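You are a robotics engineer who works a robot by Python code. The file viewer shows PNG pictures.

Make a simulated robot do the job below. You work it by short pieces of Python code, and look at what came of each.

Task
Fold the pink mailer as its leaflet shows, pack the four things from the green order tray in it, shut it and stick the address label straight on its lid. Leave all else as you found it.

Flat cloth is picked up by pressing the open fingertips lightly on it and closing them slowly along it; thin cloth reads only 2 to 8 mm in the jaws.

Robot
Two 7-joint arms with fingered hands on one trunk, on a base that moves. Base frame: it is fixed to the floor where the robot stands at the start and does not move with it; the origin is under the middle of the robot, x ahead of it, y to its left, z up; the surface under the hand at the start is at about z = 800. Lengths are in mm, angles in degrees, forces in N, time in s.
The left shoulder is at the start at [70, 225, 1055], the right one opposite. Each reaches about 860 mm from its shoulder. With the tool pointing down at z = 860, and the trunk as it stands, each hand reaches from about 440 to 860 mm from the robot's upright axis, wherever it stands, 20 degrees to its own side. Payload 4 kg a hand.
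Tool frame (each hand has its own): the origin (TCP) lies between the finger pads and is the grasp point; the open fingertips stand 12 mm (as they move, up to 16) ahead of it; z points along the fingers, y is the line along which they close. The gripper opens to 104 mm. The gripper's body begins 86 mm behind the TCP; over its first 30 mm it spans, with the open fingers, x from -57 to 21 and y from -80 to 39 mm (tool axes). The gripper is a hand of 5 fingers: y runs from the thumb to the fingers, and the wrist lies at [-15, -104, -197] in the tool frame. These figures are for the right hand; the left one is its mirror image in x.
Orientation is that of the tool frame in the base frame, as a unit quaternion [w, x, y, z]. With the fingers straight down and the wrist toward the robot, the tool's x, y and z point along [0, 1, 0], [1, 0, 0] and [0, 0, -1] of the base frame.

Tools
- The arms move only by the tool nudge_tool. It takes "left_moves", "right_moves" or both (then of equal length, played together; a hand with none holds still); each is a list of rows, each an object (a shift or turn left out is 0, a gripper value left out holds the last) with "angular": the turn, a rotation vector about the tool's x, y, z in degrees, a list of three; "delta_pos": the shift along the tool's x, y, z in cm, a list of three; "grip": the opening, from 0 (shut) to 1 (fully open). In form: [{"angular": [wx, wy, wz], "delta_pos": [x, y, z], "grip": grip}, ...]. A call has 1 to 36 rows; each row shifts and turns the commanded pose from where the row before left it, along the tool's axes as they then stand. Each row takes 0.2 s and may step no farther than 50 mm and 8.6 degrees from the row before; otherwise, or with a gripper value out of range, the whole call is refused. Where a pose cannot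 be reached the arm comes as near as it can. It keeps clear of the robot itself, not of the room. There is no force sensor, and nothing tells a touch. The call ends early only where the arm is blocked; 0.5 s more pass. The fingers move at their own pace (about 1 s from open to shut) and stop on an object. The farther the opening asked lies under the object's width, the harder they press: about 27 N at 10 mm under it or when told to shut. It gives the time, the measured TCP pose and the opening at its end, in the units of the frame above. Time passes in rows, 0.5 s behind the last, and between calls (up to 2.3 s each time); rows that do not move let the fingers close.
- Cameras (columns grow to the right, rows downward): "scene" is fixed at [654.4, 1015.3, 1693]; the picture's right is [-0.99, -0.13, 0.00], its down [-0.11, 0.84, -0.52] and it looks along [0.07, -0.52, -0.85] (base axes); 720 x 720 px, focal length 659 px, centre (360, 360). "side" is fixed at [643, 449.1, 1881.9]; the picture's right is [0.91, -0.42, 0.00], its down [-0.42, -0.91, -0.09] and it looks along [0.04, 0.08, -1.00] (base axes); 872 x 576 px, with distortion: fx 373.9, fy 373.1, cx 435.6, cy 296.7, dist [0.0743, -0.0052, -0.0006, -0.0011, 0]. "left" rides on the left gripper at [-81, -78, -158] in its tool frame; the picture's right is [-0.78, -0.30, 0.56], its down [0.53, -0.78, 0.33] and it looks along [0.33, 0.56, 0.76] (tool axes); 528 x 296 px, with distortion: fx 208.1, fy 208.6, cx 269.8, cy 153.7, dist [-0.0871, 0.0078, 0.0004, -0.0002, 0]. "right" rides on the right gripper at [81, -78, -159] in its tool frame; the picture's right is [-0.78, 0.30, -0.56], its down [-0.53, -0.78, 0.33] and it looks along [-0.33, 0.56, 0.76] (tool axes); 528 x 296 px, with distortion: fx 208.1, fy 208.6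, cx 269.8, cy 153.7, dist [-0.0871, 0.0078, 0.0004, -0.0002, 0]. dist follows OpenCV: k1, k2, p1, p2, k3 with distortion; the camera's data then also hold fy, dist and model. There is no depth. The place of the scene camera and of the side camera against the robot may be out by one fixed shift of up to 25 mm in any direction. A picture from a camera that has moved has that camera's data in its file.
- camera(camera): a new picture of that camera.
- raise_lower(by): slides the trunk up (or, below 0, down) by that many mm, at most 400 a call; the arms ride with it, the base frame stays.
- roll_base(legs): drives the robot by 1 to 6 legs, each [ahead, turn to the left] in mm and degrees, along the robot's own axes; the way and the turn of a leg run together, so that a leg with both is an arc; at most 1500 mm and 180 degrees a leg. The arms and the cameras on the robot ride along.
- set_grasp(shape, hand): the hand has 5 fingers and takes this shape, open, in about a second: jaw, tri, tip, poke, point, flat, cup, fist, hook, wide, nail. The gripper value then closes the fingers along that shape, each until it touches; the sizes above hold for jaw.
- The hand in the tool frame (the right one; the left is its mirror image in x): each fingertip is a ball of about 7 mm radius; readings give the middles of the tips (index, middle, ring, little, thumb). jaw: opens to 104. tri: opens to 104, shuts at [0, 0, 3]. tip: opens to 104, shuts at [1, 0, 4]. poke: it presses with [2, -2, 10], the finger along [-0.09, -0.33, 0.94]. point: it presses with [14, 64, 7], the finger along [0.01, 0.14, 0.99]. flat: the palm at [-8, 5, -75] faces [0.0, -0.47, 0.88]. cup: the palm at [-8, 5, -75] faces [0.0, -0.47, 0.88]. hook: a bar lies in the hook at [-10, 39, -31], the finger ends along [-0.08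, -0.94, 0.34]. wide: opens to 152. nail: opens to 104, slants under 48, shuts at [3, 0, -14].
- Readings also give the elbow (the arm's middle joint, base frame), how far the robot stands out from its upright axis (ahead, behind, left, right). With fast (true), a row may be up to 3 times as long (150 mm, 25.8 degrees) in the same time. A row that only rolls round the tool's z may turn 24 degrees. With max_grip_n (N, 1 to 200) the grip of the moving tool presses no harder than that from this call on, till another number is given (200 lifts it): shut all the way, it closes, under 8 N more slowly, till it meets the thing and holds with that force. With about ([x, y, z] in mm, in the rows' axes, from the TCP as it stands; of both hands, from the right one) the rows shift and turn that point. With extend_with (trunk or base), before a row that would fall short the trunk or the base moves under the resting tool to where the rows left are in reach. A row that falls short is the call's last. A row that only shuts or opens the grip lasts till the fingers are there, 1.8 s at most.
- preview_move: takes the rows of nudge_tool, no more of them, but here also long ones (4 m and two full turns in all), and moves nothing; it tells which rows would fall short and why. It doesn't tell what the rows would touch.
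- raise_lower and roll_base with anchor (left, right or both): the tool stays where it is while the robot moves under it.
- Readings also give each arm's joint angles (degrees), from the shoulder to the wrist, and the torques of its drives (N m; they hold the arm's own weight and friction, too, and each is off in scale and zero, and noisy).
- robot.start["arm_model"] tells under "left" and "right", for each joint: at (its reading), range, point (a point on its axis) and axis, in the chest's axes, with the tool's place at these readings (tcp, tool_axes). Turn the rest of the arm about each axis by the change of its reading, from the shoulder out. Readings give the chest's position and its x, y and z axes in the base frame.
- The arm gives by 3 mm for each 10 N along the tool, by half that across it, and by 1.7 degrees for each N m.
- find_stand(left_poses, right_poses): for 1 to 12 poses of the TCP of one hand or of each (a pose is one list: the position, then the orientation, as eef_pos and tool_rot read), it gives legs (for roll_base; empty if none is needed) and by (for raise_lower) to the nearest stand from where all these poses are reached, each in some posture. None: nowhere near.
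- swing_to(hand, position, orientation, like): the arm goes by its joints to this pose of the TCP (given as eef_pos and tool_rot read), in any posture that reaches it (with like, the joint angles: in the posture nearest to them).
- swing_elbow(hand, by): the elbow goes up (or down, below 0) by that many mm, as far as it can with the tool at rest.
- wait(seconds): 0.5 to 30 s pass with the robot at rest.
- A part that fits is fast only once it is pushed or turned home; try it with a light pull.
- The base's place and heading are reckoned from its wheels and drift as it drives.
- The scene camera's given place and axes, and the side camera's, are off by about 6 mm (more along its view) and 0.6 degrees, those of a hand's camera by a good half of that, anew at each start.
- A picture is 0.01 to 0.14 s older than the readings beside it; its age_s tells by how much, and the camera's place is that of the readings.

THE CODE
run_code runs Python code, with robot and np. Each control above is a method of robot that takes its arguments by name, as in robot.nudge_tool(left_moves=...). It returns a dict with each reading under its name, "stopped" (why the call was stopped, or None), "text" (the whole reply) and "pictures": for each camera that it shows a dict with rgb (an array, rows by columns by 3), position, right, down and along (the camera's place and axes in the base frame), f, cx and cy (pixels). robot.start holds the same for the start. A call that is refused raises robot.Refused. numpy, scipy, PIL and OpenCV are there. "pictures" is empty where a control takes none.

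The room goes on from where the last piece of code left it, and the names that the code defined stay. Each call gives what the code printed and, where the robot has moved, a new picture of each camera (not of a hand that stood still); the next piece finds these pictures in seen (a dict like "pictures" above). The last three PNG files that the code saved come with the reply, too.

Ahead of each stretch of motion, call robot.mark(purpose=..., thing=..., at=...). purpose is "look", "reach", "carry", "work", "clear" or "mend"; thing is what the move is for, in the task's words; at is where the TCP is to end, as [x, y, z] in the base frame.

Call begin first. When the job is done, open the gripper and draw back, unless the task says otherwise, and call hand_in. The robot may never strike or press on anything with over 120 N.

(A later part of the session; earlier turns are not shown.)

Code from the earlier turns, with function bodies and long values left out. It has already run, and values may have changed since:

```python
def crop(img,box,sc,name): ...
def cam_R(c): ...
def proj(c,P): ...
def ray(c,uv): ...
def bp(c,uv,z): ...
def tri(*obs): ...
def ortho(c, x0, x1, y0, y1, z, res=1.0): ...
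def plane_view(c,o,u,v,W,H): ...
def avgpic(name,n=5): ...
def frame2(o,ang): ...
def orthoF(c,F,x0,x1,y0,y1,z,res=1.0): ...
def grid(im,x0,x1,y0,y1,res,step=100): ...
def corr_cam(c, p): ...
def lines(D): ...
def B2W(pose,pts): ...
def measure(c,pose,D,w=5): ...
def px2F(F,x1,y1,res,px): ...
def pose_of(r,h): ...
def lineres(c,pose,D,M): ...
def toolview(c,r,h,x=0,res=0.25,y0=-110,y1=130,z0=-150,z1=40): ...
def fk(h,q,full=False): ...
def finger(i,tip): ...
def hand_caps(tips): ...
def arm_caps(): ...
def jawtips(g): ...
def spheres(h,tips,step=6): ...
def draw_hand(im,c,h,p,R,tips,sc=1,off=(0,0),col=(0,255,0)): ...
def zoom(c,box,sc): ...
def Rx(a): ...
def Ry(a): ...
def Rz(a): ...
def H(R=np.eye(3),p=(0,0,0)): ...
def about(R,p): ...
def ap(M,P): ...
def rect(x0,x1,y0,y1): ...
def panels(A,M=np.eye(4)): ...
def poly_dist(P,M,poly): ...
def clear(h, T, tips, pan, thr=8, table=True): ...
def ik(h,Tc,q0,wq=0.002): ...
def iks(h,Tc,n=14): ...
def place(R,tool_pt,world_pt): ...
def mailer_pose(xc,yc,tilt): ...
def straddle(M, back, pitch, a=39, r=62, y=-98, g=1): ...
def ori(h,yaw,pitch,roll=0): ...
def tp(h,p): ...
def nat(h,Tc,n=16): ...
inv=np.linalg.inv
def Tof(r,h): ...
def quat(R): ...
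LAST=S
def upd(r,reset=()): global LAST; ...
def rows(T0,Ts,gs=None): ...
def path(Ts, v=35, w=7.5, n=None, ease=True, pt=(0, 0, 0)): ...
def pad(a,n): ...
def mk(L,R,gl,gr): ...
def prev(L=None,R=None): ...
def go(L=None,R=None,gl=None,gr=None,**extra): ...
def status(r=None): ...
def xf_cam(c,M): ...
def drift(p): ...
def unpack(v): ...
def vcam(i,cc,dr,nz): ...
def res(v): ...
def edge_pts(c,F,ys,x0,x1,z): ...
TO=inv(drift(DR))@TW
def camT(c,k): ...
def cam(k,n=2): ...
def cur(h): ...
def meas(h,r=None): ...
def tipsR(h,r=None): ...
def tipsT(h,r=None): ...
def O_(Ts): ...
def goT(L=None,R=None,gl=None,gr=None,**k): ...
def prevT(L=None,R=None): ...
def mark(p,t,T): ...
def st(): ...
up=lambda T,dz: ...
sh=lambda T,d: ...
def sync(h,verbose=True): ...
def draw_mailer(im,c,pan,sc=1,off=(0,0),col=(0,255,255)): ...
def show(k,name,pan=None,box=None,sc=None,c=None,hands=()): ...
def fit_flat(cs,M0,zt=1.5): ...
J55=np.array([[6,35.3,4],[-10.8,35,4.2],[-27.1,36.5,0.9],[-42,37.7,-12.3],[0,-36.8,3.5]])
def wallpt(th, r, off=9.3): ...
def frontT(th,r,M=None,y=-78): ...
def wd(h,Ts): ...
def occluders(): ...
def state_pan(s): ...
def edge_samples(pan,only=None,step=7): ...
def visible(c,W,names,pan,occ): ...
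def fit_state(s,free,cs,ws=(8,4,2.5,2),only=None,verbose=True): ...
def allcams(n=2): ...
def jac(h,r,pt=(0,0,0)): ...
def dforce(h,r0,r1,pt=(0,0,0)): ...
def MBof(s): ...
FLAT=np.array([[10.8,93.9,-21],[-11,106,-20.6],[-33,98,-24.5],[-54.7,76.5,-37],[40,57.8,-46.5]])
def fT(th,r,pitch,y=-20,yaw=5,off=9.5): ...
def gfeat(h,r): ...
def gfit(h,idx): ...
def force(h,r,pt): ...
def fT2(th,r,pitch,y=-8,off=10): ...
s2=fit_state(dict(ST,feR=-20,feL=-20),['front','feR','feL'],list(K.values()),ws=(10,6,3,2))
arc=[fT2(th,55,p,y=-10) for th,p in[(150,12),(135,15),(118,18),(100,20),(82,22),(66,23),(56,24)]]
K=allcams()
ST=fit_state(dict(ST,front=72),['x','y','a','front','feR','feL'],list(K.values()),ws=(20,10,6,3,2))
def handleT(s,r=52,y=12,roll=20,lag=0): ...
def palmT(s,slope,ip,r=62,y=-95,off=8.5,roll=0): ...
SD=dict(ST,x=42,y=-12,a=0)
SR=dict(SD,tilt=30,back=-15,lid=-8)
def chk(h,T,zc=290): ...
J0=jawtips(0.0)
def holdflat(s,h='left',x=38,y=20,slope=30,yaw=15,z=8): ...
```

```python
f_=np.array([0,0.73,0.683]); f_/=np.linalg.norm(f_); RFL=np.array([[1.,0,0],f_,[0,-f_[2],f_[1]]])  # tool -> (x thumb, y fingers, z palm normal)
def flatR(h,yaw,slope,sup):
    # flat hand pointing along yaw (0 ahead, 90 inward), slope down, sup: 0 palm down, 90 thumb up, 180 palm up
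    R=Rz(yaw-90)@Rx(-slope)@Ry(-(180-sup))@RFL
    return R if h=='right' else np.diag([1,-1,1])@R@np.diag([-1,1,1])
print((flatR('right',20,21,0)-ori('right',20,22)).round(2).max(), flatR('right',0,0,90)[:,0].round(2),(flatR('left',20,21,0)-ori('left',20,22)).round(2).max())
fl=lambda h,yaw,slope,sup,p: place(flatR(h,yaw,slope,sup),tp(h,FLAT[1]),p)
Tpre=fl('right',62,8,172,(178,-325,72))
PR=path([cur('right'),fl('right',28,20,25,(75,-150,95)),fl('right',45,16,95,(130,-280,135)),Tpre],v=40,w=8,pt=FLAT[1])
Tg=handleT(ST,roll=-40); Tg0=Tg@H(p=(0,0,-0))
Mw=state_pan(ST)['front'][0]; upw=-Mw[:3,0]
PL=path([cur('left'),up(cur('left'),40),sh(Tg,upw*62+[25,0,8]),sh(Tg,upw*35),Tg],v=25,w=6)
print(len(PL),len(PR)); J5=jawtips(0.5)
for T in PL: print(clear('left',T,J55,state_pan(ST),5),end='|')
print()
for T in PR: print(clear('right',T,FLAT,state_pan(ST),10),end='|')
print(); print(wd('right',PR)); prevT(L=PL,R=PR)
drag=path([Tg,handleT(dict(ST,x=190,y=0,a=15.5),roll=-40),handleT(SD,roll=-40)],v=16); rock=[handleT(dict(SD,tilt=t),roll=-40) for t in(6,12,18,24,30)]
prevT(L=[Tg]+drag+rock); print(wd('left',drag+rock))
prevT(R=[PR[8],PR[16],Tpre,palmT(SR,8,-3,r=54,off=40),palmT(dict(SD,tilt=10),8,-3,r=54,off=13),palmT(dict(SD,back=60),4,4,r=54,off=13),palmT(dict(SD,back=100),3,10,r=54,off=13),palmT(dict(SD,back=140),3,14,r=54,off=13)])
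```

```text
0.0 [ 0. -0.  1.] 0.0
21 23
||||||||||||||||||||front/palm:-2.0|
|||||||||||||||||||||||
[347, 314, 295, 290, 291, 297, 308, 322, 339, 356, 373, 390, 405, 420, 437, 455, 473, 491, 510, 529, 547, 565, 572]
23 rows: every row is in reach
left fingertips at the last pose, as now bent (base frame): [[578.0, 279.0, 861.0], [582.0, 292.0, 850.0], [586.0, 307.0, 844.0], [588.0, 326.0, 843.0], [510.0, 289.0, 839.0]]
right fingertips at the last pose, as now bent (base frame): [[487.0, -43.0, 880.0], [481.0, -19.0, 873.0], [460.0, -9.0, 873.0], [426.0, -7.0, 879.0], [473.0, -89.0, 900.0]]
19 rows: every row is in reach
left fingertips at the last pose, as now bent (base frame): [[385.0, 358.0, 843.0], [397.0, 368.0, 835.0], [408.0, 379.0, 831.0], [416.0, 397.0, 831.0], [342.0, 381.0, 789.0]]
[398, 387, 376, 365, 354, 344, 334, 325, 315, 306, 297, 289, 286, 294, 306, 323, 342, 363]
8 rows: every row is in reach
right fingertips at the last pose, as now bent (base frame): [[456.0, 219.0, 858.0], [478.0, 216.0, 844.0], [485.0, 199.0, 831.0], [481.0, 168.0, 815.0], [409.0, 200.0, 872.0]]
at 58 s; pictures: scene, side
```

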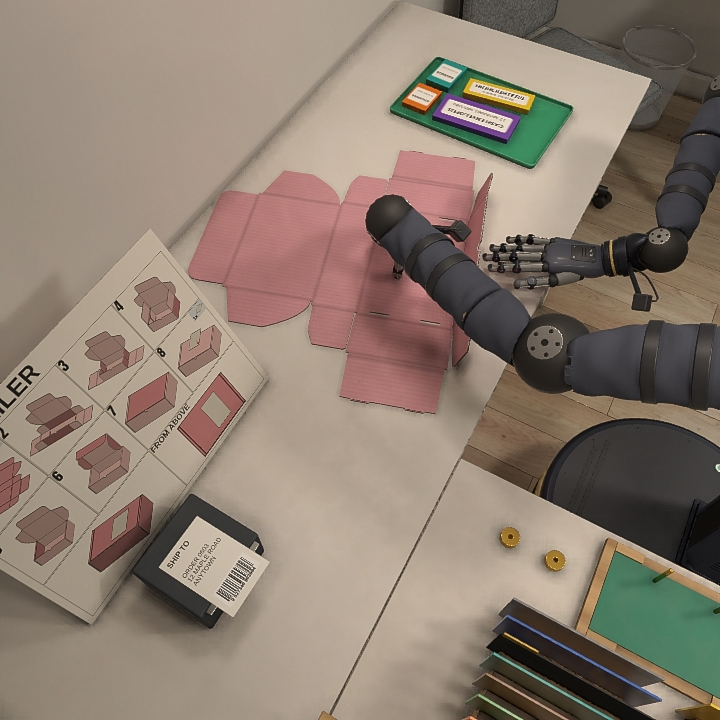

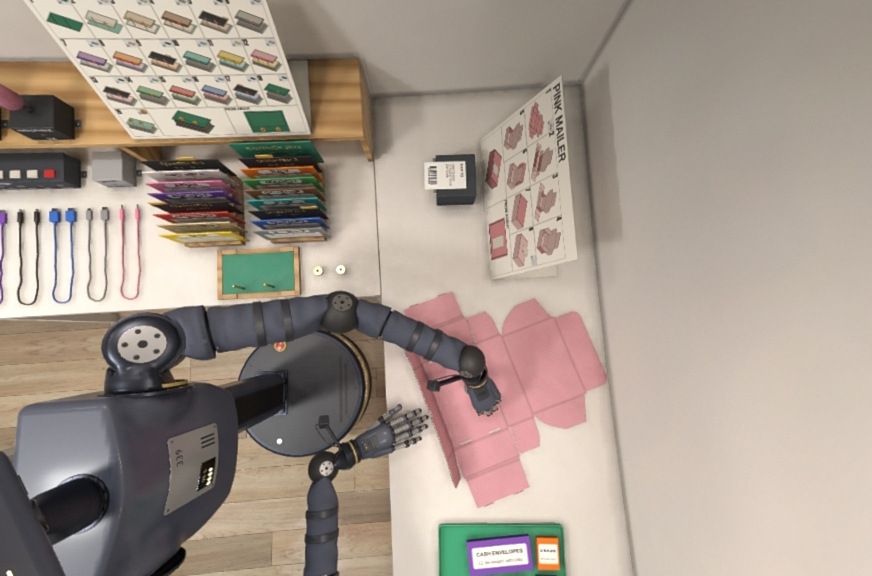

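```python
HK=dict(r=57,y=22,roll=-33)
Tg=handleT(ST,**HK); print(clear('left',Tg,J55,state_pan(ST),10),'|',clear('left',Tg,J0,state_pan(ST),6))
PL=path([cur('left'),up(cur('left'),40),sh(Tg,upw*62+[25,0,8]),sh(Tg,upw*35),Tg],v=25,w=6)
drag=path([Tg,handleT(dict(ST,x=190,y=0,a=15.5),**HK),handleT(SD,**HK)],v=16); rock=[handleT(dict(SD,tilt=t),**HK) for t in(6,12,18,24,30)]
prevT(L=[Tg]+drag+rock)
mark('reach','front wall of the mailer',Tg)
goT(L=PL,R=PR)
mark('work','front wall of the mailer',Tg)
goT(L=[Tg],gl=0.0); st()
K=allcams(); ST=fit_state(ST,['x','y','a','front','feR','feL'],list(K.values()),ws=(8,4,2))
show('left','a.png',state_pan(ST),c=K['left']);
```

```text
| front/I2:2.4 front/I3:-0.7 front/L3:2.2 front/M3:-0.8 front/R3:0.2 front/T3:-0.2
19 rows: every row is in reach
left fingertips at the last pose, as now bent (base frame): [[386.0, 368.0, 846.0], [398.0, 380.0, 839.0], [408.0, 393.0, 836.0], [414.0, 411.0, 838.0], [343.0, 392.0, 792.0]]
left T [123.9  -4.2  57.1] err [1.8 1.1 1.6] rot [ 0.  -0.5 -0.1] w 0.0 q [28, 27, -55, 112, -9, -64, 92] elb [-206.  327.  120.]
   tips [[-3.3, 3.7, 2.2], [13.6, 2.7, 3.3], [26.3, 2.0, -0.6], [42.4, 2.3, -13.0], [0.4, -8.5, 2.2]] 
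   inT [[128.4, -7.0, 58.1], [126.1, 6.5, 48.0], [122.6, 18.8, 44.3], [116.4, 38.1, 45.9], [116.9, -7.3, 52.8]] tq [14.2, 1.53, 5.47, 5.69, -0.92, 0.36, -0.04]
right T [ 153.3 -368.4  170. ] err [0.1 0.5 1.9] rot [ 0.2 -0.2 -0.1] w 0.1 q [24, 40, -6, 60, 132, -79, 78] elb [-249. -468.  154.]
   tips [[12.0, 96.2, -24.9], [-10.7, 106.5, -19.5], [-31.4, 98.1, -24.0], [-54.7, 76.5, -37.0], [40.0, 57.8, -46.5]] 
   inT [[193.9, -342.7, 82.2], [179.3, -323.2, 74.5], [156.6, -321.5, 75.3], [124.2, -331.6, 80.5], [198.0, -390.7, 102.1]] tq [12.72, 9.94, 4.88, 4.68, 1.02, 0.1, 0.17]
t 68.7 chest [-430.3  -27.7  379.3]
{'x': (215.3, 0.1), 'y': (6.4, 0.2), 'a': (19.7, 0.0), 'front': (80.1, 0.2), 'feR': (-6.5, 0.3), 'feL': (-6.4, 0.5)} n [934, 951, 520, 393] med 0.33
at 69 s; pictures: scene, right, left, side, a.png
```

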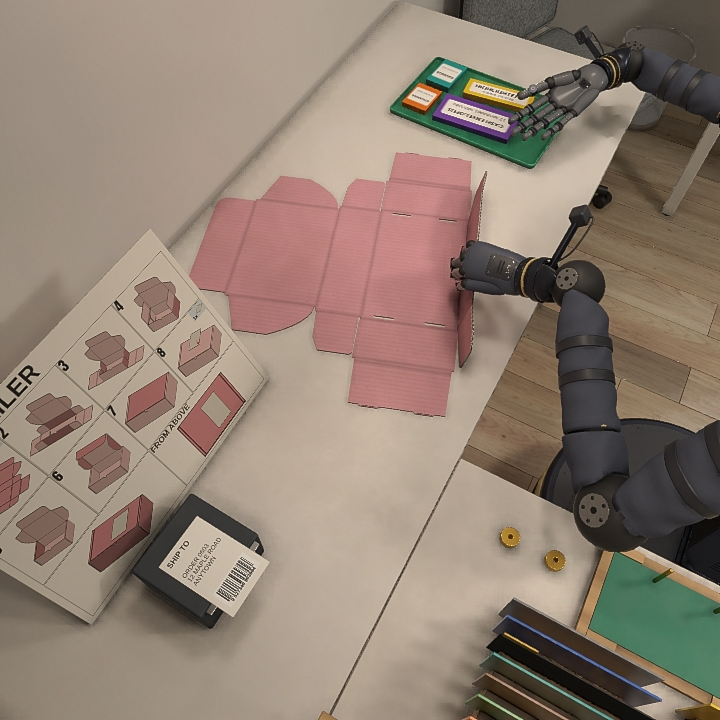

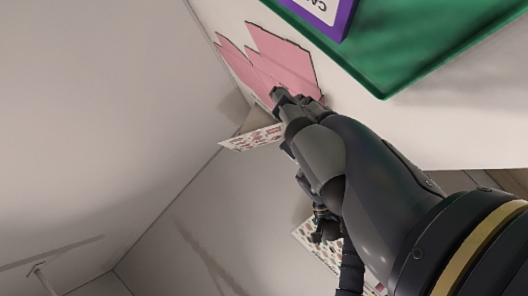

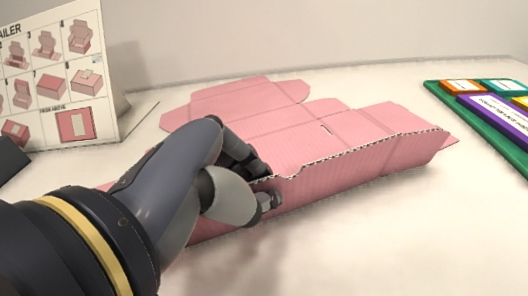

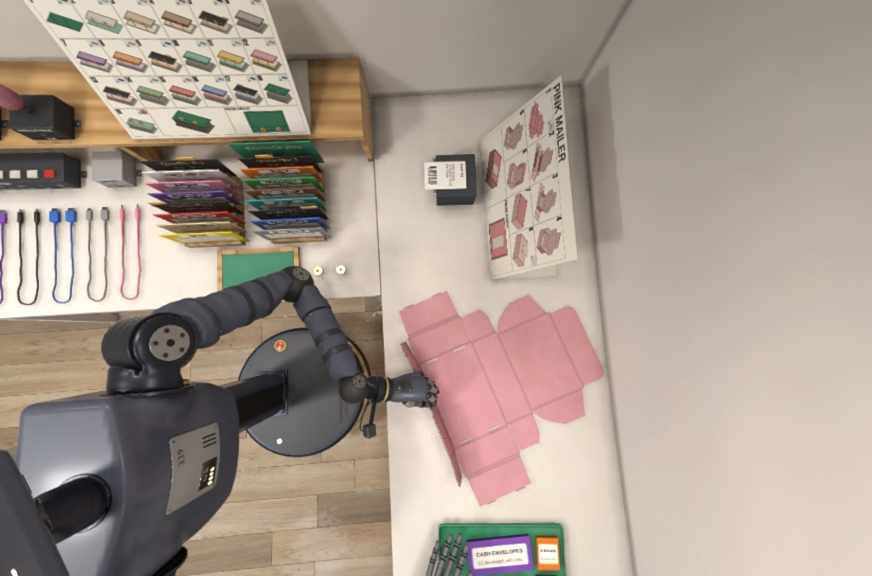

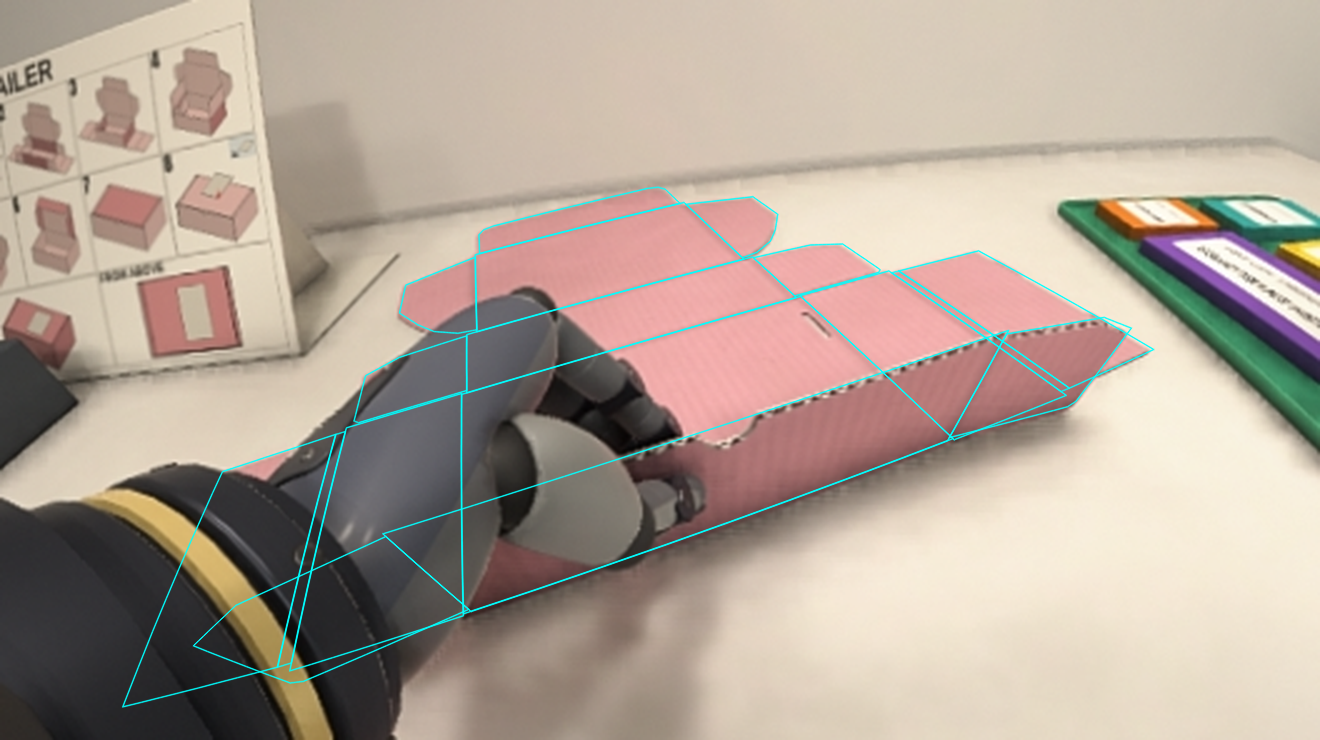

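```python
c=K['scene']; b=bp(c,[653.5,580.5],8); zs=np.arange(10,150); e=[np.linalg.norm(proj(c,[b[0],b[1],z])-[671.5,570]) for z in zs]; print('peg',b.round(),zs[np.argmin(e)],min(e))
for px in([510,538],[555,561],[607,539],[577,625]): print(bp(c,px,8).round())
def chestT():
    Rc=np.array(LAST['chest axes']); Rc=Rc if abs(Rc[0,1]+0.3786)<0.2 or True else Rc.T
    return inv(TO)@H(Rc,LAST['chest position'])
print(chestT().round(2)); print((chestT()@H(*fk('left',LAST['left_joint angles'])[::-1]))[:3,3].round(1),meas('left')[:3,3].round(1))
def simq(h,Ts,q=None,pr=True):
    q=np.array(LAST[h+'_joint angles'] if q is None else q,float); C=chestT(); out=[]
    for T in Ts:
        q,e,pts=ik(h,inv(C)@T,q); out.append((q.round().astype(int).tolist(),ap(C,pts[3]).round().astype(int).tolist(),round(e)))
    if pr:
        for o in out[::max(1,len(out)//6)]+out[-1:]: print('  ',o)
    return q
def selfmotion(h,T,q0,n=10,step=8,sign=1):
    C=chestT(); q=np.array(q0,float); out=[]
    for i in range(n):
        P,R,pts,axs=fk(h,q,True); J=np.vstack([np.cross(axs,P-pts).T,200*axs.T]); v=np.linalg.svd(J)[2][-1]
        dz=(np.cross(axs[:3],pts[3]-pts[:3])[:,2]*v[:3]).sum(); q,e,pts=ik(h,inv(C)@T,q+sign*np.sign(dz)*v*step); out.append((q.copy(),ap(C,pts[3]).round(),round(e)))
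    return out
Mrel=inv(MBof(ST))@cur('left')
def carry(x,y,a,tilt=0): return MBof(dict(x=x,y=y,a=a,tilt=tilt))@Mrel
drag=path([cur('left'),carry(185,2,17),carry(42,-12,0)],v=16); rock=[carry(42,-12,0,t) for t in(6,12,18,24,30)]
simq('left',drag+rock)
sm=selfmotion('left',cur('left'),LAST['left_joint angles'],12)
for q,e,er in sm[2::3]: print(q.round(),e,er); simq('left',drag+rock,q)
```

```text
peg [-300.  342.    8.] 66 0.6210295959126199
[-111.  381.    8.]
[-176.  381.    8.]
[-229.  318.    8.]
[-229.  444.    8.]
[[   0.73   -0.69   -0.   -430.27]
 [   0.69    0.73    0.    -27.69]
 [  -0.     -0.      1.    379.3 ]
 [   0.      0.      0.      1.  ]]
[-50.2 376.2  55.9] [123.9  -4.2  57.1]
   ([42, -16, -78, 76, 6, -45, 74], [-307, 250, 149], 0)
   ([41, -11, -79, 84, 8, -46, 73], [-324, 271, 139], 0)
   ([41, -6, -81, 91, 11, -46, 71], [-341, 293, 135], 0)
   ([41, -1, -83, 97, 13, -46, 69], [-357, 316, 134], 0)
   ([42, 4, -84, 103, 16, -45, 67], [-373, 337, 135], 0)
   ([43, 8, -86, 108, 19, -43, 65], [-390, 359, 139], 0)
   ([39, 12, -86, 110, 11, -38, 65], [-417, 358, 124], 0)
   ([28, 15, -83, 109, -6, -24, 63], [-469, 336, 94], 0)
   ([14, 15, -75, 103, -21, -7, 60], [-520, 292, 67], 0)
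   ([14, 15, -75, 103, -21, -7, 60], [-520, 292, 67], 0)
[ 52. -16. -89.  74.   8. -43.  89.] [-280.  275.  189.] 0
   ([52, -15, -89, 76, 8, -44, 89], [-284, 280, 187], 0)
   ([52, -10, -90, 84, 9, -45, 89], [-299, 303, 181], 0)
   ([52, -5, -92, 91, 10, -44, 87], [-313, 325, 179], 0)
   ([53, -1, -93, 97, 11, -43, 86], [-328, 347, 180], 0)
   ([54, 4, -95, 103, 13, -42, 85], [-343, 367, 183], 0)
   ([55, 8, -97, 108, 14, -40, 83], [-358, 387, 188], 0)
   ([49, 11, -96, 110, 4, -36, 83], [-386, 386, 164], 0)
   ([36, 15, -92, 109, -18, -26, 83], [-443, 363, 118], 0)
   ([18, 16, -78, 103, -41, -8, 83], [-511, 306, 73], 0)
   ([18, 16, -78, 103, -41, -8, 83], [-511, 306, 73], 0)
[  64.  -17. -101.   74.   10.  -41.  107.] [-256.  291.  238.] 0
   ([64, -15, -101, 76, 10, -42, 107], [-259, 297, 237], 0)
   ([64, -11, -102, 84, 9, -43, 107], [-271, 320, 234], 0)
   ([64, -7, -103, 91, 8, -42, 106], [-283, 342, 234], 0)
   ([65, -3, -105, 97, 8, -41, 105], [-296, 362, 236], 0)
   ([66, 1, -106, 103, 7, -39, 104], [-310, 381, 239], 0)
   ([67, 6, -108, 108, 7, -37, 103], [-325, 400, 242], 0)
   ([60, 9, -107, 110, -5, -36, 103], [-352, 402, 212], 0)
   ([47, 14, -102, 109, -29, -31, 104], [-407, 388, 153], 0)
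   ([28, 17, -89, 103, -62, -17, 112], [-480, 342, 94], 0)
   ([28, 17, -89, 103, -62, -17, 112], [-480, 342, 94], 0)
[  74.  -20. -113.   74.   11.  -39.  124.] [-235.  290.  290.] 0
   ([74, -19, -113, 76, 11, -40, 124], [-237, 296, 290], 0)
   ([75, -15, -113, 84, 8, -41, 125], [-246, 318, 290], 0)
   ([76, -11, -114, 91, 6, -40, 125], [-256, 339, 292], 0)
   ([76, -7, -115, 97, 3, -40, 124], [-268, 359, 293], 0)
   ([77, -3, -116, 103, 1, -38, 124], [-281, 378, 295], 0)
   ([77, 1, -117, 108, -1, -37, 123], [-295, 396, 296], 0)
   ([71, 5, -117, 110, -13, -38, 123], [-317, 404, 264], 0)
   ([59, 10, -115, 109, -37, -38, 124], [-361, 402, 203], 0)
   ([47, 14, -111, 103, -66, -35, 133], [-405, 388, 154], 0)
   ([47, 14, -111, 103, -66, -35, 133], [-405, 388, 154], 0)
[  79.  -22. -118.   74.   12.  -38.  133.] [-226.  283.  315.] 1
   ([80, -21, -118, 76, 11, -39, 133], [-228, 289, 316], 0)
   ([80, -17, -118, 84, 7, -40, 134], [-236, 311, 318], 0)
   ([81, -13, -119, 91, 4, -40, 134], [-245, 332, 319], 0)
   ([81, -9, -120, 97, 1, -39, 134], [-256, 351, 321], 0)
   ([82, -5, -120, 103, -2, -38, 134], [-268, 370, 322], 0)
   ([82, -2, -122, 108, -5, -37, 133], [-281, 388, 323], 0)
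   ([76, 2, -122, 110, -16, -40, 132], [-300, 399, 291], 0)
   ([65, 7, -121, 109, -39, -43, 133], [-335, 402, 232], 0)
   ([56, 9, -121, 103, -64, -44, 140], [-366, 394, 187], 0)
   ([56, 9, -121, 103, -64, -44, 140], [-366, 394, 187], 0)
at 69 s; pictures: none, as the robot has not moved
```

```python
def chestT(): return inv(TO)@H(np.array(LAST['chest axes']).T,LAST['chest position'])
print((chestT()@H(*fk('left',LAST['left_joint angles'])[::-1]))[:3,3].round(1),meas('left')[:3,3].round(1))
simq('left',drag+rock)
sm=selfmotion('left',cur('left'),LAST['left_joint angles'],16)
for q,e,er in sm[3::4]: print(q.round(),e,er); simq('left',drag+rock,q)
```

```text
[123.9  -4.9  56. ] [123.9  -4.2  57.1]
   ([27, 28, -55, 114, -9, -65, 92], [-209, 332, 117], 0)
   ([24, 31, -56, 119, -9, -64, 91], [-224, 348, 117], 0)
   ([22, 34, -57, 124, -9, -63, 91], [-239, 366, 121], 0)
   ([19, 38, -58, 129, -9, -61, 90], [-255, 385, 128], 0)
   ([17, 42, -59, 133, -10, -58, 90], [-270, 403, 137], 0)
   ([14, 46, -60, 137, -11, -55, 90], [-286, 422, 149], 0)
   ([8, 47, -61, 137, -24, -50, 92], [-312, 425, 145], 0)
   ([-4, 45, -58, 131, -51, -41, 102], [-359, 417, 134], 0)
   ([-12, 41, -54, 123, -85, -35, 121], [-396, 402, 124], 0)
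   ([-12, 41, -54, 123, -85, -35, 121], [-396, 402, 124], 0)
[ 44.  34. -74. 113.  -6. -67. 109.] [-153.  359.  177.] 0
   ([43, 34, -75, 114, -6, -67, 109], [-156, 363, 176], 0)
   ([41, 37, -76, 119, -8, -67, 109], [-168, 376, 177], 0)
   ([40, 40, -78, 124, -9, -65, 109], [-181, 392, 179], 0)
   ([38, 44, -79, 129, -11, -63, 108], [-195, 407, 183], 0)
   ([36, 47, -81, 133, -13, -61, 108], [-210, 423, 189], 0)
   ([34, 51, -83, 137, -16, -58, 107], [-225, 438, 197], 0)
   ([29, 52, -84, 137, -29, -57, 110], [-244, 440, 188], 0)
   ([21, 50, -85, 131, -54, -55, 117], [-273, 437, 169], 0)
   ([15, 48, -87, 123, -77, -57, 126], [-290, 428, 154], 0)
   ([15, 48, -87, 123, -77, -57, 126], [-290, 428, 154], 0)
[ 61.  35. -95. 113.  -3. -68. 126.] [-108.  365.  242.] 0
   ([61, 36, -95, 114, -4, -68, 126], [-110, 368, 242], 0)
   ([60, 38, -97, 119, -6, -69, 126], [-120, 380, 241], 0)
   ([59, 41, -99, 124, -9, -68, 125], [-130, 393, 241], 0)
   ([58, 44, -101, 129, -12, -66, 125], [-142, 406, 242], 0)
   ([57, 47, -103, 133, -15, -65, 124], [-155, 420, 244], 0)
   ([55, 50, -105, 137, -19, -63, 123], [-170, 434, 246], 0)
   ([51, 50, -107, 137, -32, -64, 124], [-183, 435, 231], 0)
   ([43, 48, -110, 131, -53, -68, 127], [-200, 428, 205], 0)
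   ([38, 46, -112, 123, -72, -72, 131], [-210, 417, 182], 0)
   ([38, 46, -112, 123, -72, -72, 131], [-210, 417, 182], 0)
[  78.   31. -115.  113.    0.  -68.  143.] [-70. 346. 312.] 0
   ([78, 31, -116, 114, -1, -69, 143], [-72, 349, 312], 0)
   ([78, 33, -117, 119, -4, -70, 143], [-78, 359, 310], 0)
   ([77, 36, -119, 124, -7, -70, 143], [-85, 370, 309], 0)
   ([77, 38, -122, 129, -12, -70, 142], [-93, 382, 308], 0)
   ([76, 41, -124, 133, -16, -69, 141], [-102, 394, 306], 0)
   ([75, 43, -128, 137, -21, -68, 140], [-113, 406, 304], 0)
   ([71, 43, -130, 136, -32, -73, 139], [-119, 404, 284], 0)
   ([63, 40, -133, 131, -50, -82, 138], [-126, 392, 247], 0)
   ([56, 36, -135, 123, -64, -89, 138], [-133, 375, 215], 0)
   ([56, 36, -135, 123, -64, -89, 138], [-133, 375, 215], 0)
[  93.   22. -134.  113.    4.  -68.  162.] [-43. 300. 384.] 0
   ([93, 22, -134, 114, 3, -68, 162], [-44, 302, 383], 0)
   ([93, 23, -136, 119, -1, -71, 162], [-46, 309, 382], 0)
   ([93, 25, -138, 124, -5, -72, 162], [-49, 317, 381], 0)
   ([93, 26, -140, 129, -10, -73, 162], [-53, 325, 379], 0)
   ([92, 28, -143, 133, -15, -74, 161], [-56, 333, 376], 0)
   ([91, 29, -146, 137, -21, -75, 159], [-61, 343, 370], 0)
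   ([85, 30, -146, 136, -29, -82, 155], [-67, 348, 335], 0)
   ([73, 29, -146, 131, -45, -92, 148], [-79, 344, 280], 0)
   ([64, 28, -146, 123, -58, -99, 143], [-94, 336, 236], 0)
   ([64, 28, -146, 123, -58, -99, 143], [-94, 336, 236], 0)
at 69 s; pictures: none, as the robot has not moved
```

```python
mark('carry','pink mailer',drag[-1])
upd(robot.swing_elbow(hand='left',by=110)); print(ap(inv(TO),LAST['left_elbow']).round(),LAST['left_joint angles'])
prevT(L=drag+rock)
goT(L=drag); st()
K=allcams(); ST=fit_state(dict(ST,x=42,y=-12,a=0),['x','y','a','front'],list(K.values()),ws=(12,8,4,2))
show('side','a.png',state_pan(ST),c=K['side']);
```

```text
[-120.  366.  225.] [56.6, 35.0, -89.7, 112.4, -4.6, -67.5, 122.1]
17 rows: every row is in reach
left fingertips at the last pose, as now bent (base frame): [[369.0, 375.0, 825.0], [381.0, 387.0, 818.0], [389.0, 397.0, 813.0], [396.0, 418.0, 814.0], [364.0, 382.0, 816.0]]
left T [-48.2   9.8  54.4] err [ 1.5  1.4 -1.1] rot [-0.2 -0.3  0.3] w 0.0 q [49, 51, -100, 137, -20, -61, 119] elb [-191.  443.  234.]
   tips [[-4.9, 5.2, 3.6], [8.8, 2.7, 2.5], [26.4, -0.2, -1.0], [41.7, 0.0, -12.3], [-1.6, -7.7, 2.9]] 
   inT [[-43.3, 3.6, 55.5], [-43.5, 15.7, 48.5], [-44.0, 32.4, 41.3], [-43.5, 51.3, 42.4], [-55.3, 7.1, 50.8]] tq [11.88, 3.72, 4.87, 5.65, -1.0, 0.46, -0.15]
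right T [ 152.8 -369.3  168.3] err [-0.4 -0.3  0.2] rot [ 0.1 -0.  -0.1] w 0.1 q [24, 40, -6, 60, 132, -79, 78] elb [-249. -468.  154.]
   tips [[12.0, 96.2, -24.9], [-10.7, 106.5, -19.5], [-31.4, 98.1, -24.0], [-54.7, 76.5, -37.0], [40.0, 57.8, -46.5]] 
   inT [[193.1, -343.7, 80.3], [178.5, -324.3, 72.6], [155.8, -322.6, 73.4], [123.4, -332.7, 78.8], [197.3, -391.8, 100.3]] tq [12.46, 9.92, 4.93, 5.04, 1.02, 0.18, 0.22]
t 72.6 chest [-430.3  -27.2  380.5]
{'x': (50.1, 0.2), 'y': (5.4, 0.3), 'a': (2.5, 0.1), 'front': (81.0, 0.4)} n [495, 545, 343, 125] med 0.44
at 73 s; pictures: scene, left, side, a.png
```

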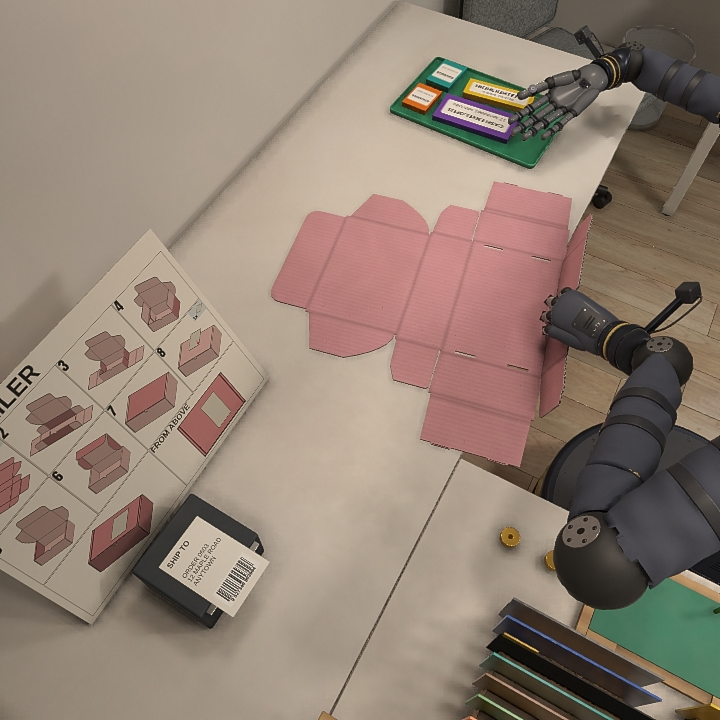

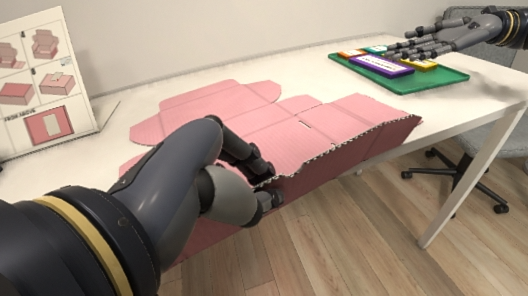

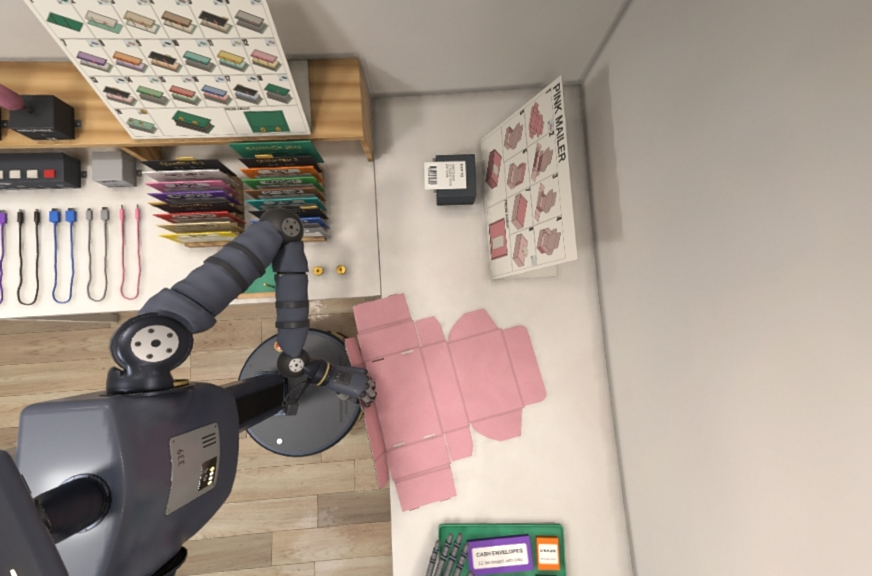

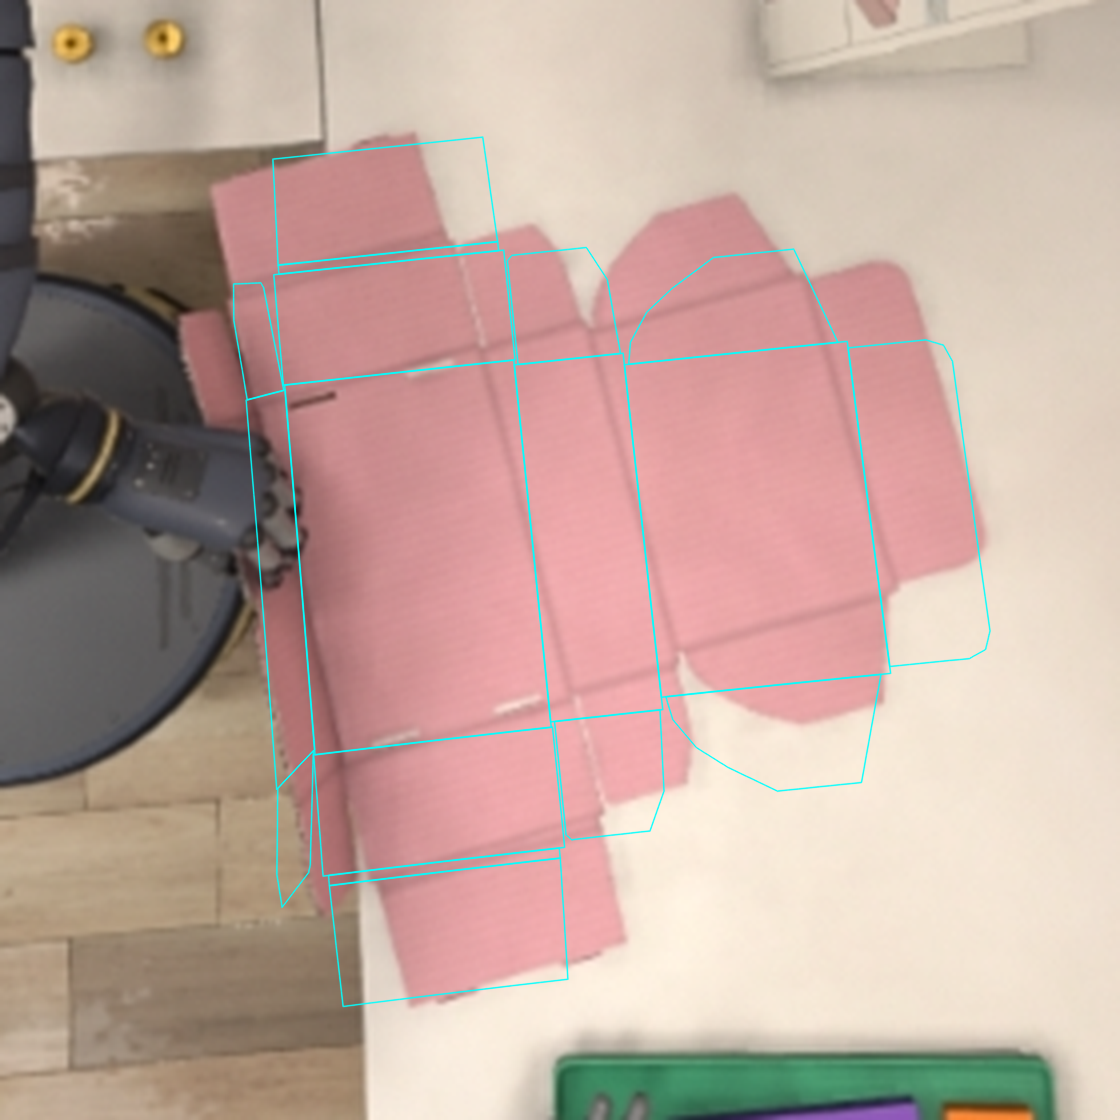

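```python
ST=fit_state(dict(ST,x=50,y=5,a=11,front=72),['x','y','a','front'],list(K.values()),ws=(10,6,3,2))
print(ap(inv(state_pan(ST)['front'][0]),tipsT('left')).round(1), force('left',LAST,(0,0,0)))
c0=cur('left'); pin=c0[:3,3].copy()
tw=[sh(about(Rz(-a),pin)@c0,(-2*a/12,0,1.0*min(1,a/4))) for a in(2,5,8,10.5,12)]
prevT(L=tw)
mark('carry','pink mailer',tw[-1])
goT(L=tw); st()
K=allcams(); ST=fit_state(dict(ST,x=48,y=-8,a=2),['x','y','a','front'],list(K.values()),ws=(14,8,4,2))
show('side','a.png',state_pan(ST),c=K['side']);
```

```text
{'x': (48.3, 0.1), 'y': (7.2, 0.2), 'a': (11.6, 0.0), 'front': (74.3, 0.3)} n [944, 945, 535, 132] med 0.35
[[-136.7   14.9    6.4]
 [-129.4   26.8    6.6]
 [-121.6   43.2    7.5]
 [-121.5   61.7   11.9]
 [-135.2   20.8   -5.5]] (array([  8.1, -22.2,   8.3]), array([-3.42,  5.43, -1.9 , -1.33,  0.25, -0.28,  2.83]))
5 rows: every row is in reach
left fingertips at the last pose, as now bent (base frame): [[387.0, 367.0, 857.0], [394.0, 377.0, 849.0], [402.0, 392.0, 842.0], [414.0, 407.0, 843.0], [380.0, 377.0, 853.0]]
left T [-52.4   9.6  55.5] err [-0.7  1.2 -1. ] rot [-0.   0.1  0.2] w 0.0 q [55, 56, -102, 135, -15, -43, 114] elb [-193.  460.  263.]
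   tips [[-4.9, 5.2, 3.6], [8.3, 1.7, 2.8], [27.7, -2.7, -1.2], [41.7, 0.0, -12.3], [-1.4, -8.2, 2.1]] 
   inT [[-48.9, 2.5, 56.6], [-47.7, 14.0, 49.3], [-45.5, 32.5, 41.2], [-39.2, 49.2, 43.5], [-60.4, 9.2, 52.4]] tq [13.16, 3.69, 5.78, 5.24, -1.1, 0.52, -0.21]
right T [ 152.9 -369.2  168.3] err [-0.3 -0.3  0.2] rot [ 0.1 -0.  -0.1] w 0.1 q [24, 40, -6, 60, 132, -79, 78] elb [-249. -468.  154.]
   tips [[12.0, 96.2, -24.9], [-10.7, 106.5, -19.5], [-31.4, 98.1, -24.0], [-54.7, 76.5, -37.0], [40.0, 57.8, -46.5]] 
   inT [[193.2, -343.7, 80.3], [178.6, -324.3, 72.6], [155.9, -322.6, 73.4], [123.5, -332.7, 78.8], [197.4, -391.7, 100.3]] tq [12.68, 9.98, 4.92, 4.75, 1.04, 0.1, 0.18]
t 74.0 chest [-430.2  -27.1  380.5]
{'x': (43.2, 0.1), 'y': (-1.9, 0.2), 'a': (6.1, 0.0), 'front': (76.1, 0.2)} n [938, 940, 493, 138] med 0.34
at 74 s; pictures: scene, left, side, a.png
```

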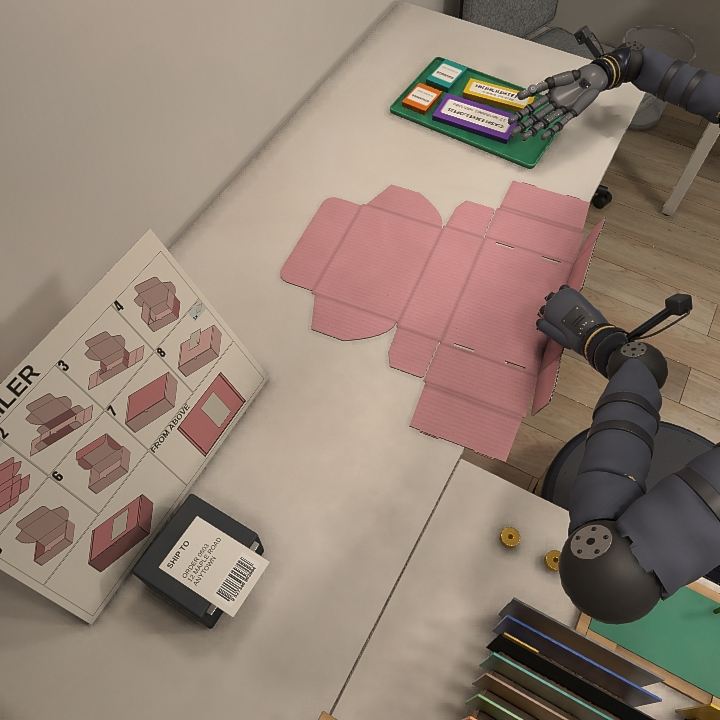

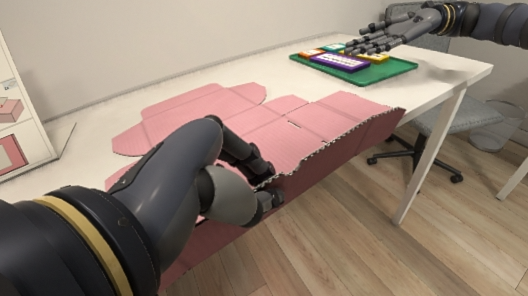

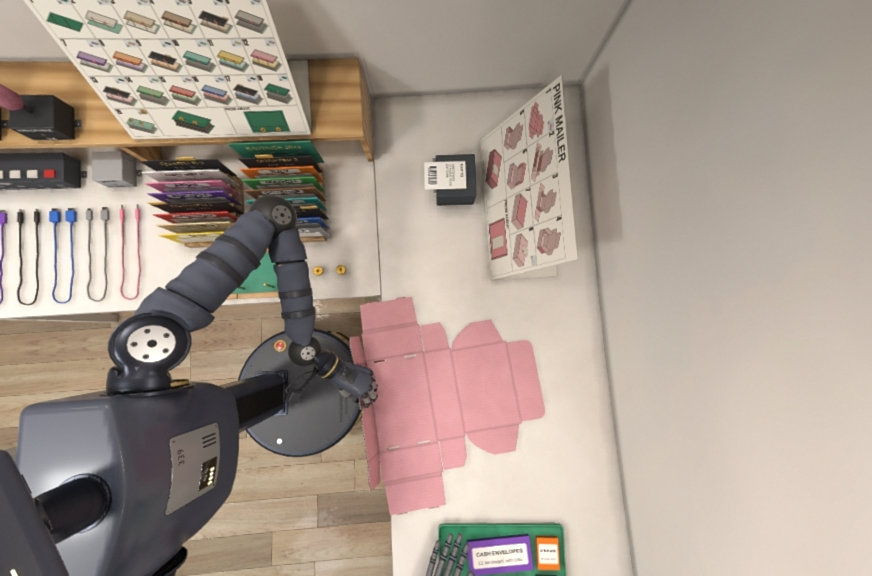

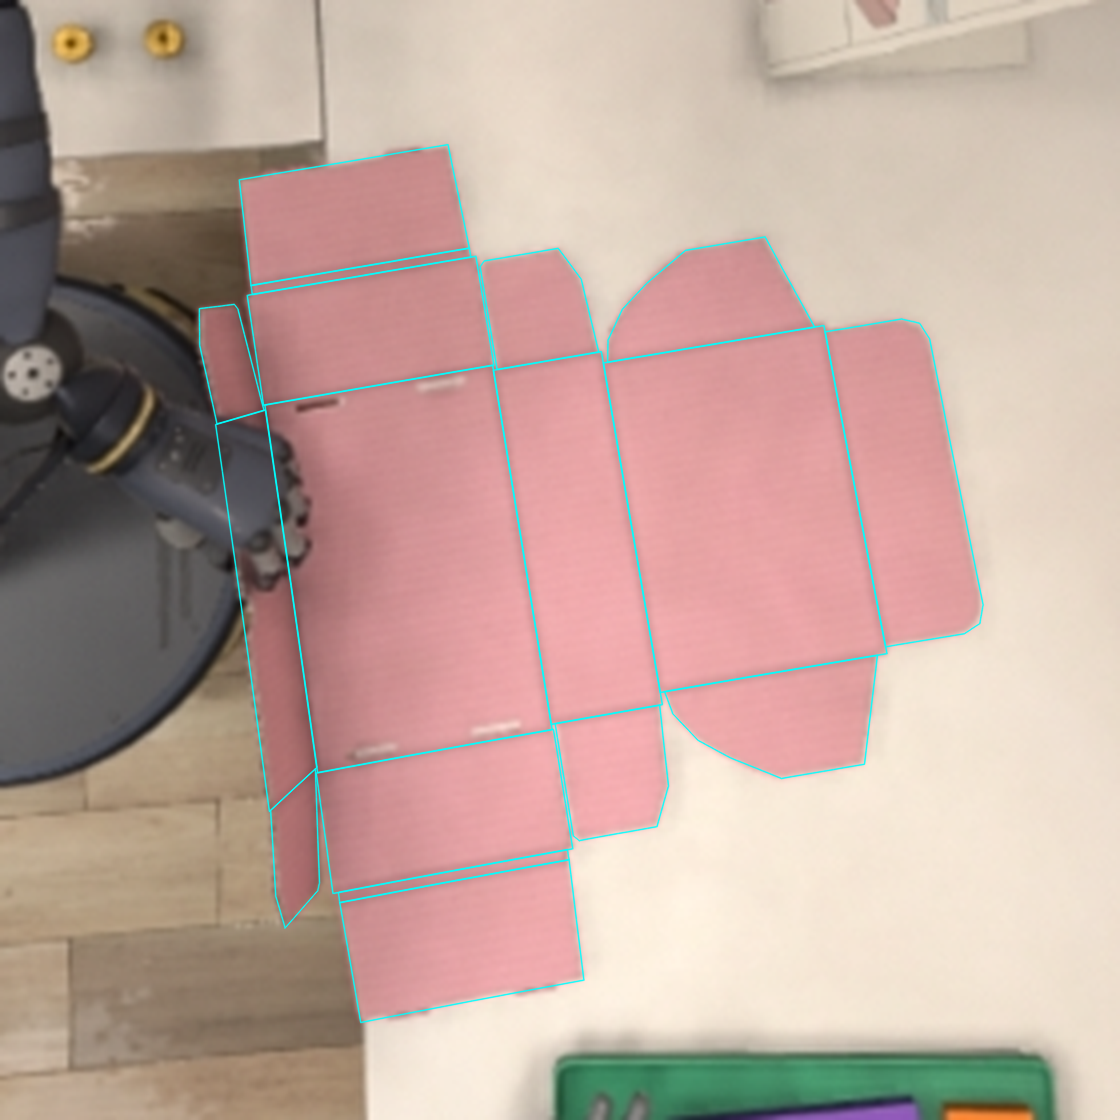

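```python
c0=cur('left'); pin=c0[:3,3].copy()
tw=[sh(about(Rz(-a),pin)@c0,(0,3*min(1,a/8),0)) for a in(2,5,8,10.5,12)]
mark('carry','pink mailer',tw[-1])
goT(L=tw); 
K=allcams(); ST=fit_state(dict(ST,y=-8,a=1),['x','y','a','front'],list(K.values()),ws=(10,6,3,2)); st()
print(ap(inv(state_pan(ST)['front'][0]),tipsT('left')).round(1))
```

```text
{'x': (37.3, 0.2), 'y': (-24.2, 0.2), 'a': (-7.5, 0.1), 'front': (75.1, 0.2)} n [640, 757, 337, 159] med 0.29
left T [-51.9  12.5  56.9] err [-0.2  1.1  0.4] rot [-0.2 -0.2  0.3] w 0.0 q [63, 59, -106, 130, -10, -25, 109] elb [-192.  467.  286.]
   tips [[-6.2, 5.1, 2.9], [10.2, 1.7, 3.0], [26.5, -1.9, -1.2], [41.7, 0.0, -12.3], [-1.0, -8.5, 1.3]] 
   inT [[-50.7, 4.3, 59.2], [-45.5, 17.0, 49.6], [-40.3, 32.2, 43.4], [-30.7, 48.5, 44.9], [-59.8, 14.6, 54.1]] tq [14.28, 3.32, 6.5, 4.81, -0.7, 0.35, -0.09]
right T [ 152.9 -369.2  168.3] err [-0.3 -0.3  0.2] rot [ 0.1 -0.  -0.1] w 0.1 q [24, 40, -6, 60, 132, -79, 78] elb [-250. -466.  155.]
   tips [[12.0, 96.2, -24.9], [-10.7, 106.5, -19.5], [-31.4, 98.1, -24.0], [-54.7, 76.5, -37.0], [40.0, 57.8, -46.5]] 
   inT [[193.2, -343.7, 80.3], [178.6, -324.3, 72.6], [155.9, -322.6, 73.4], [123.5, -332.7, 78.8], [197.4, -391.7, 100.3]] tq [12.68, 9.99, 4.86, 4.82, 1.03, 0.11, 0.19]
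t 75.5 chest [-430.2  -27.1  380.5]
[[-140.5   16.9    6.1]
 [-130.3   30.1    7.1]
 [-123.6   45.9    8.5]
 [-123.1   63.3   16. ]
 [-138.2   25.8   -5.3]]
at 75 s; pictures: scene, left, side
```

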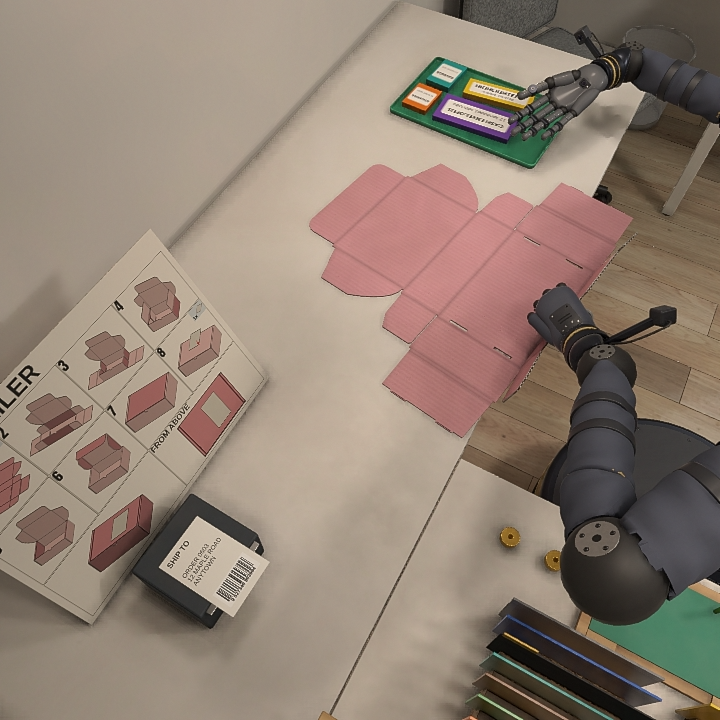

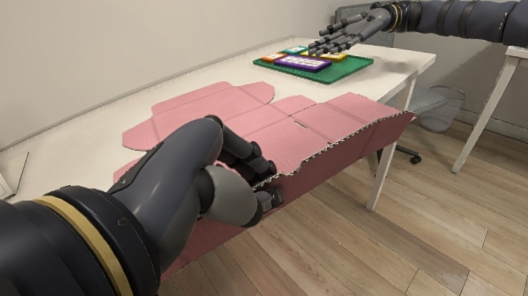

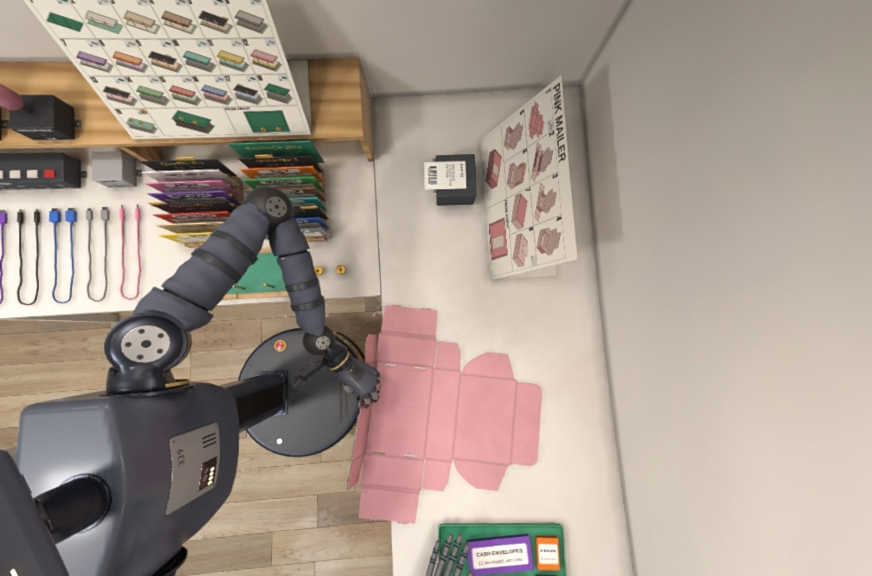

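```python
c0=cur('left'); pin=c0[:3,3].copy()
tw=[about(Rz(a),pin)@c0 for a in(3,8,13,18,21)]
mark('carry','pink mailer',tw[-1])
goT(L=tw); 
K=allcams(); ST=fit_state(dict(ST,a=-5),['x','y','a','front'],list(K.values()),ws=(14,8,4,2)); st()
print(ap(inv(state_pan(ST)['front'][0]),tipsT('left')).round(1))
```

```text
{'x': (36.4, 0.1), 'y': (-10.4, 0.2), 'a': (-1.1, 0.0), 'front': (82.1, 0.2)} n [927, 955, 529, 152] med 0.31
left T [-51.7  12.7  57. ] err [0.  1.3 0.5] rot [-0.  -0.4  0. ] w 0.0 q [51, 54, -101, 137, -19, -56, 118] elb [-193.  448.  242.]
   tips [[-2.2, 4.1, 2.7], [9.4, 2.3, 4.1], [27.4, 0.1, 0.4], [41.7, 0.0, -12.3], [0.0, -7.5, 2.2]] 
   inT [[-47.8, 9.0, 57.1], [-46.6, 17.9, 49.4], [-45.4, 35.0, 42.4], [-44.6, 53.9, 45.1], [-58.5, 12.1, 53.2]] tq [12.17, 4.16, 4.82, 4.92, -0.86, 0.0, -0.13]
right T [ 152.8 -369.5  168.3] err [-0.4 -0.5  0.2] rot [ 0.2 -0.  -0. ] w 0.1 q [24, 40, -6, 60, 132, -79, 78] elb [-250. -467.  157.]
   tips [[12.0, 96.2, -24.9], [-10.7, 106.5, -19.5], [-31.4, 98.1, -24.0], [-54.7, 76.5, -37.0], [40.0, 57.8, -46.5]] 
   inT [[193.1, -343.7, 80.4], [178.4, -324.3, 72.7], [155.7, -322.6, 73.6], [123.4, -332.7, 78.9], [197.3, -391.8, 100.3]] tq [12.46, 10.26, 4.94, 4.74, 1.04, 0.1, 0.17]
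t 77.0 chest [-430.3  -27.4  380.3]
[[-137.8   17.7    5.1]
 [-130.1   26.7    5. ]
 [-123.    43.8    4.9]
 [-125.6   62.7    5.7]
 [-135.4   20.6   -6.1]]
at 77 s; pictures: scene, left, side
```

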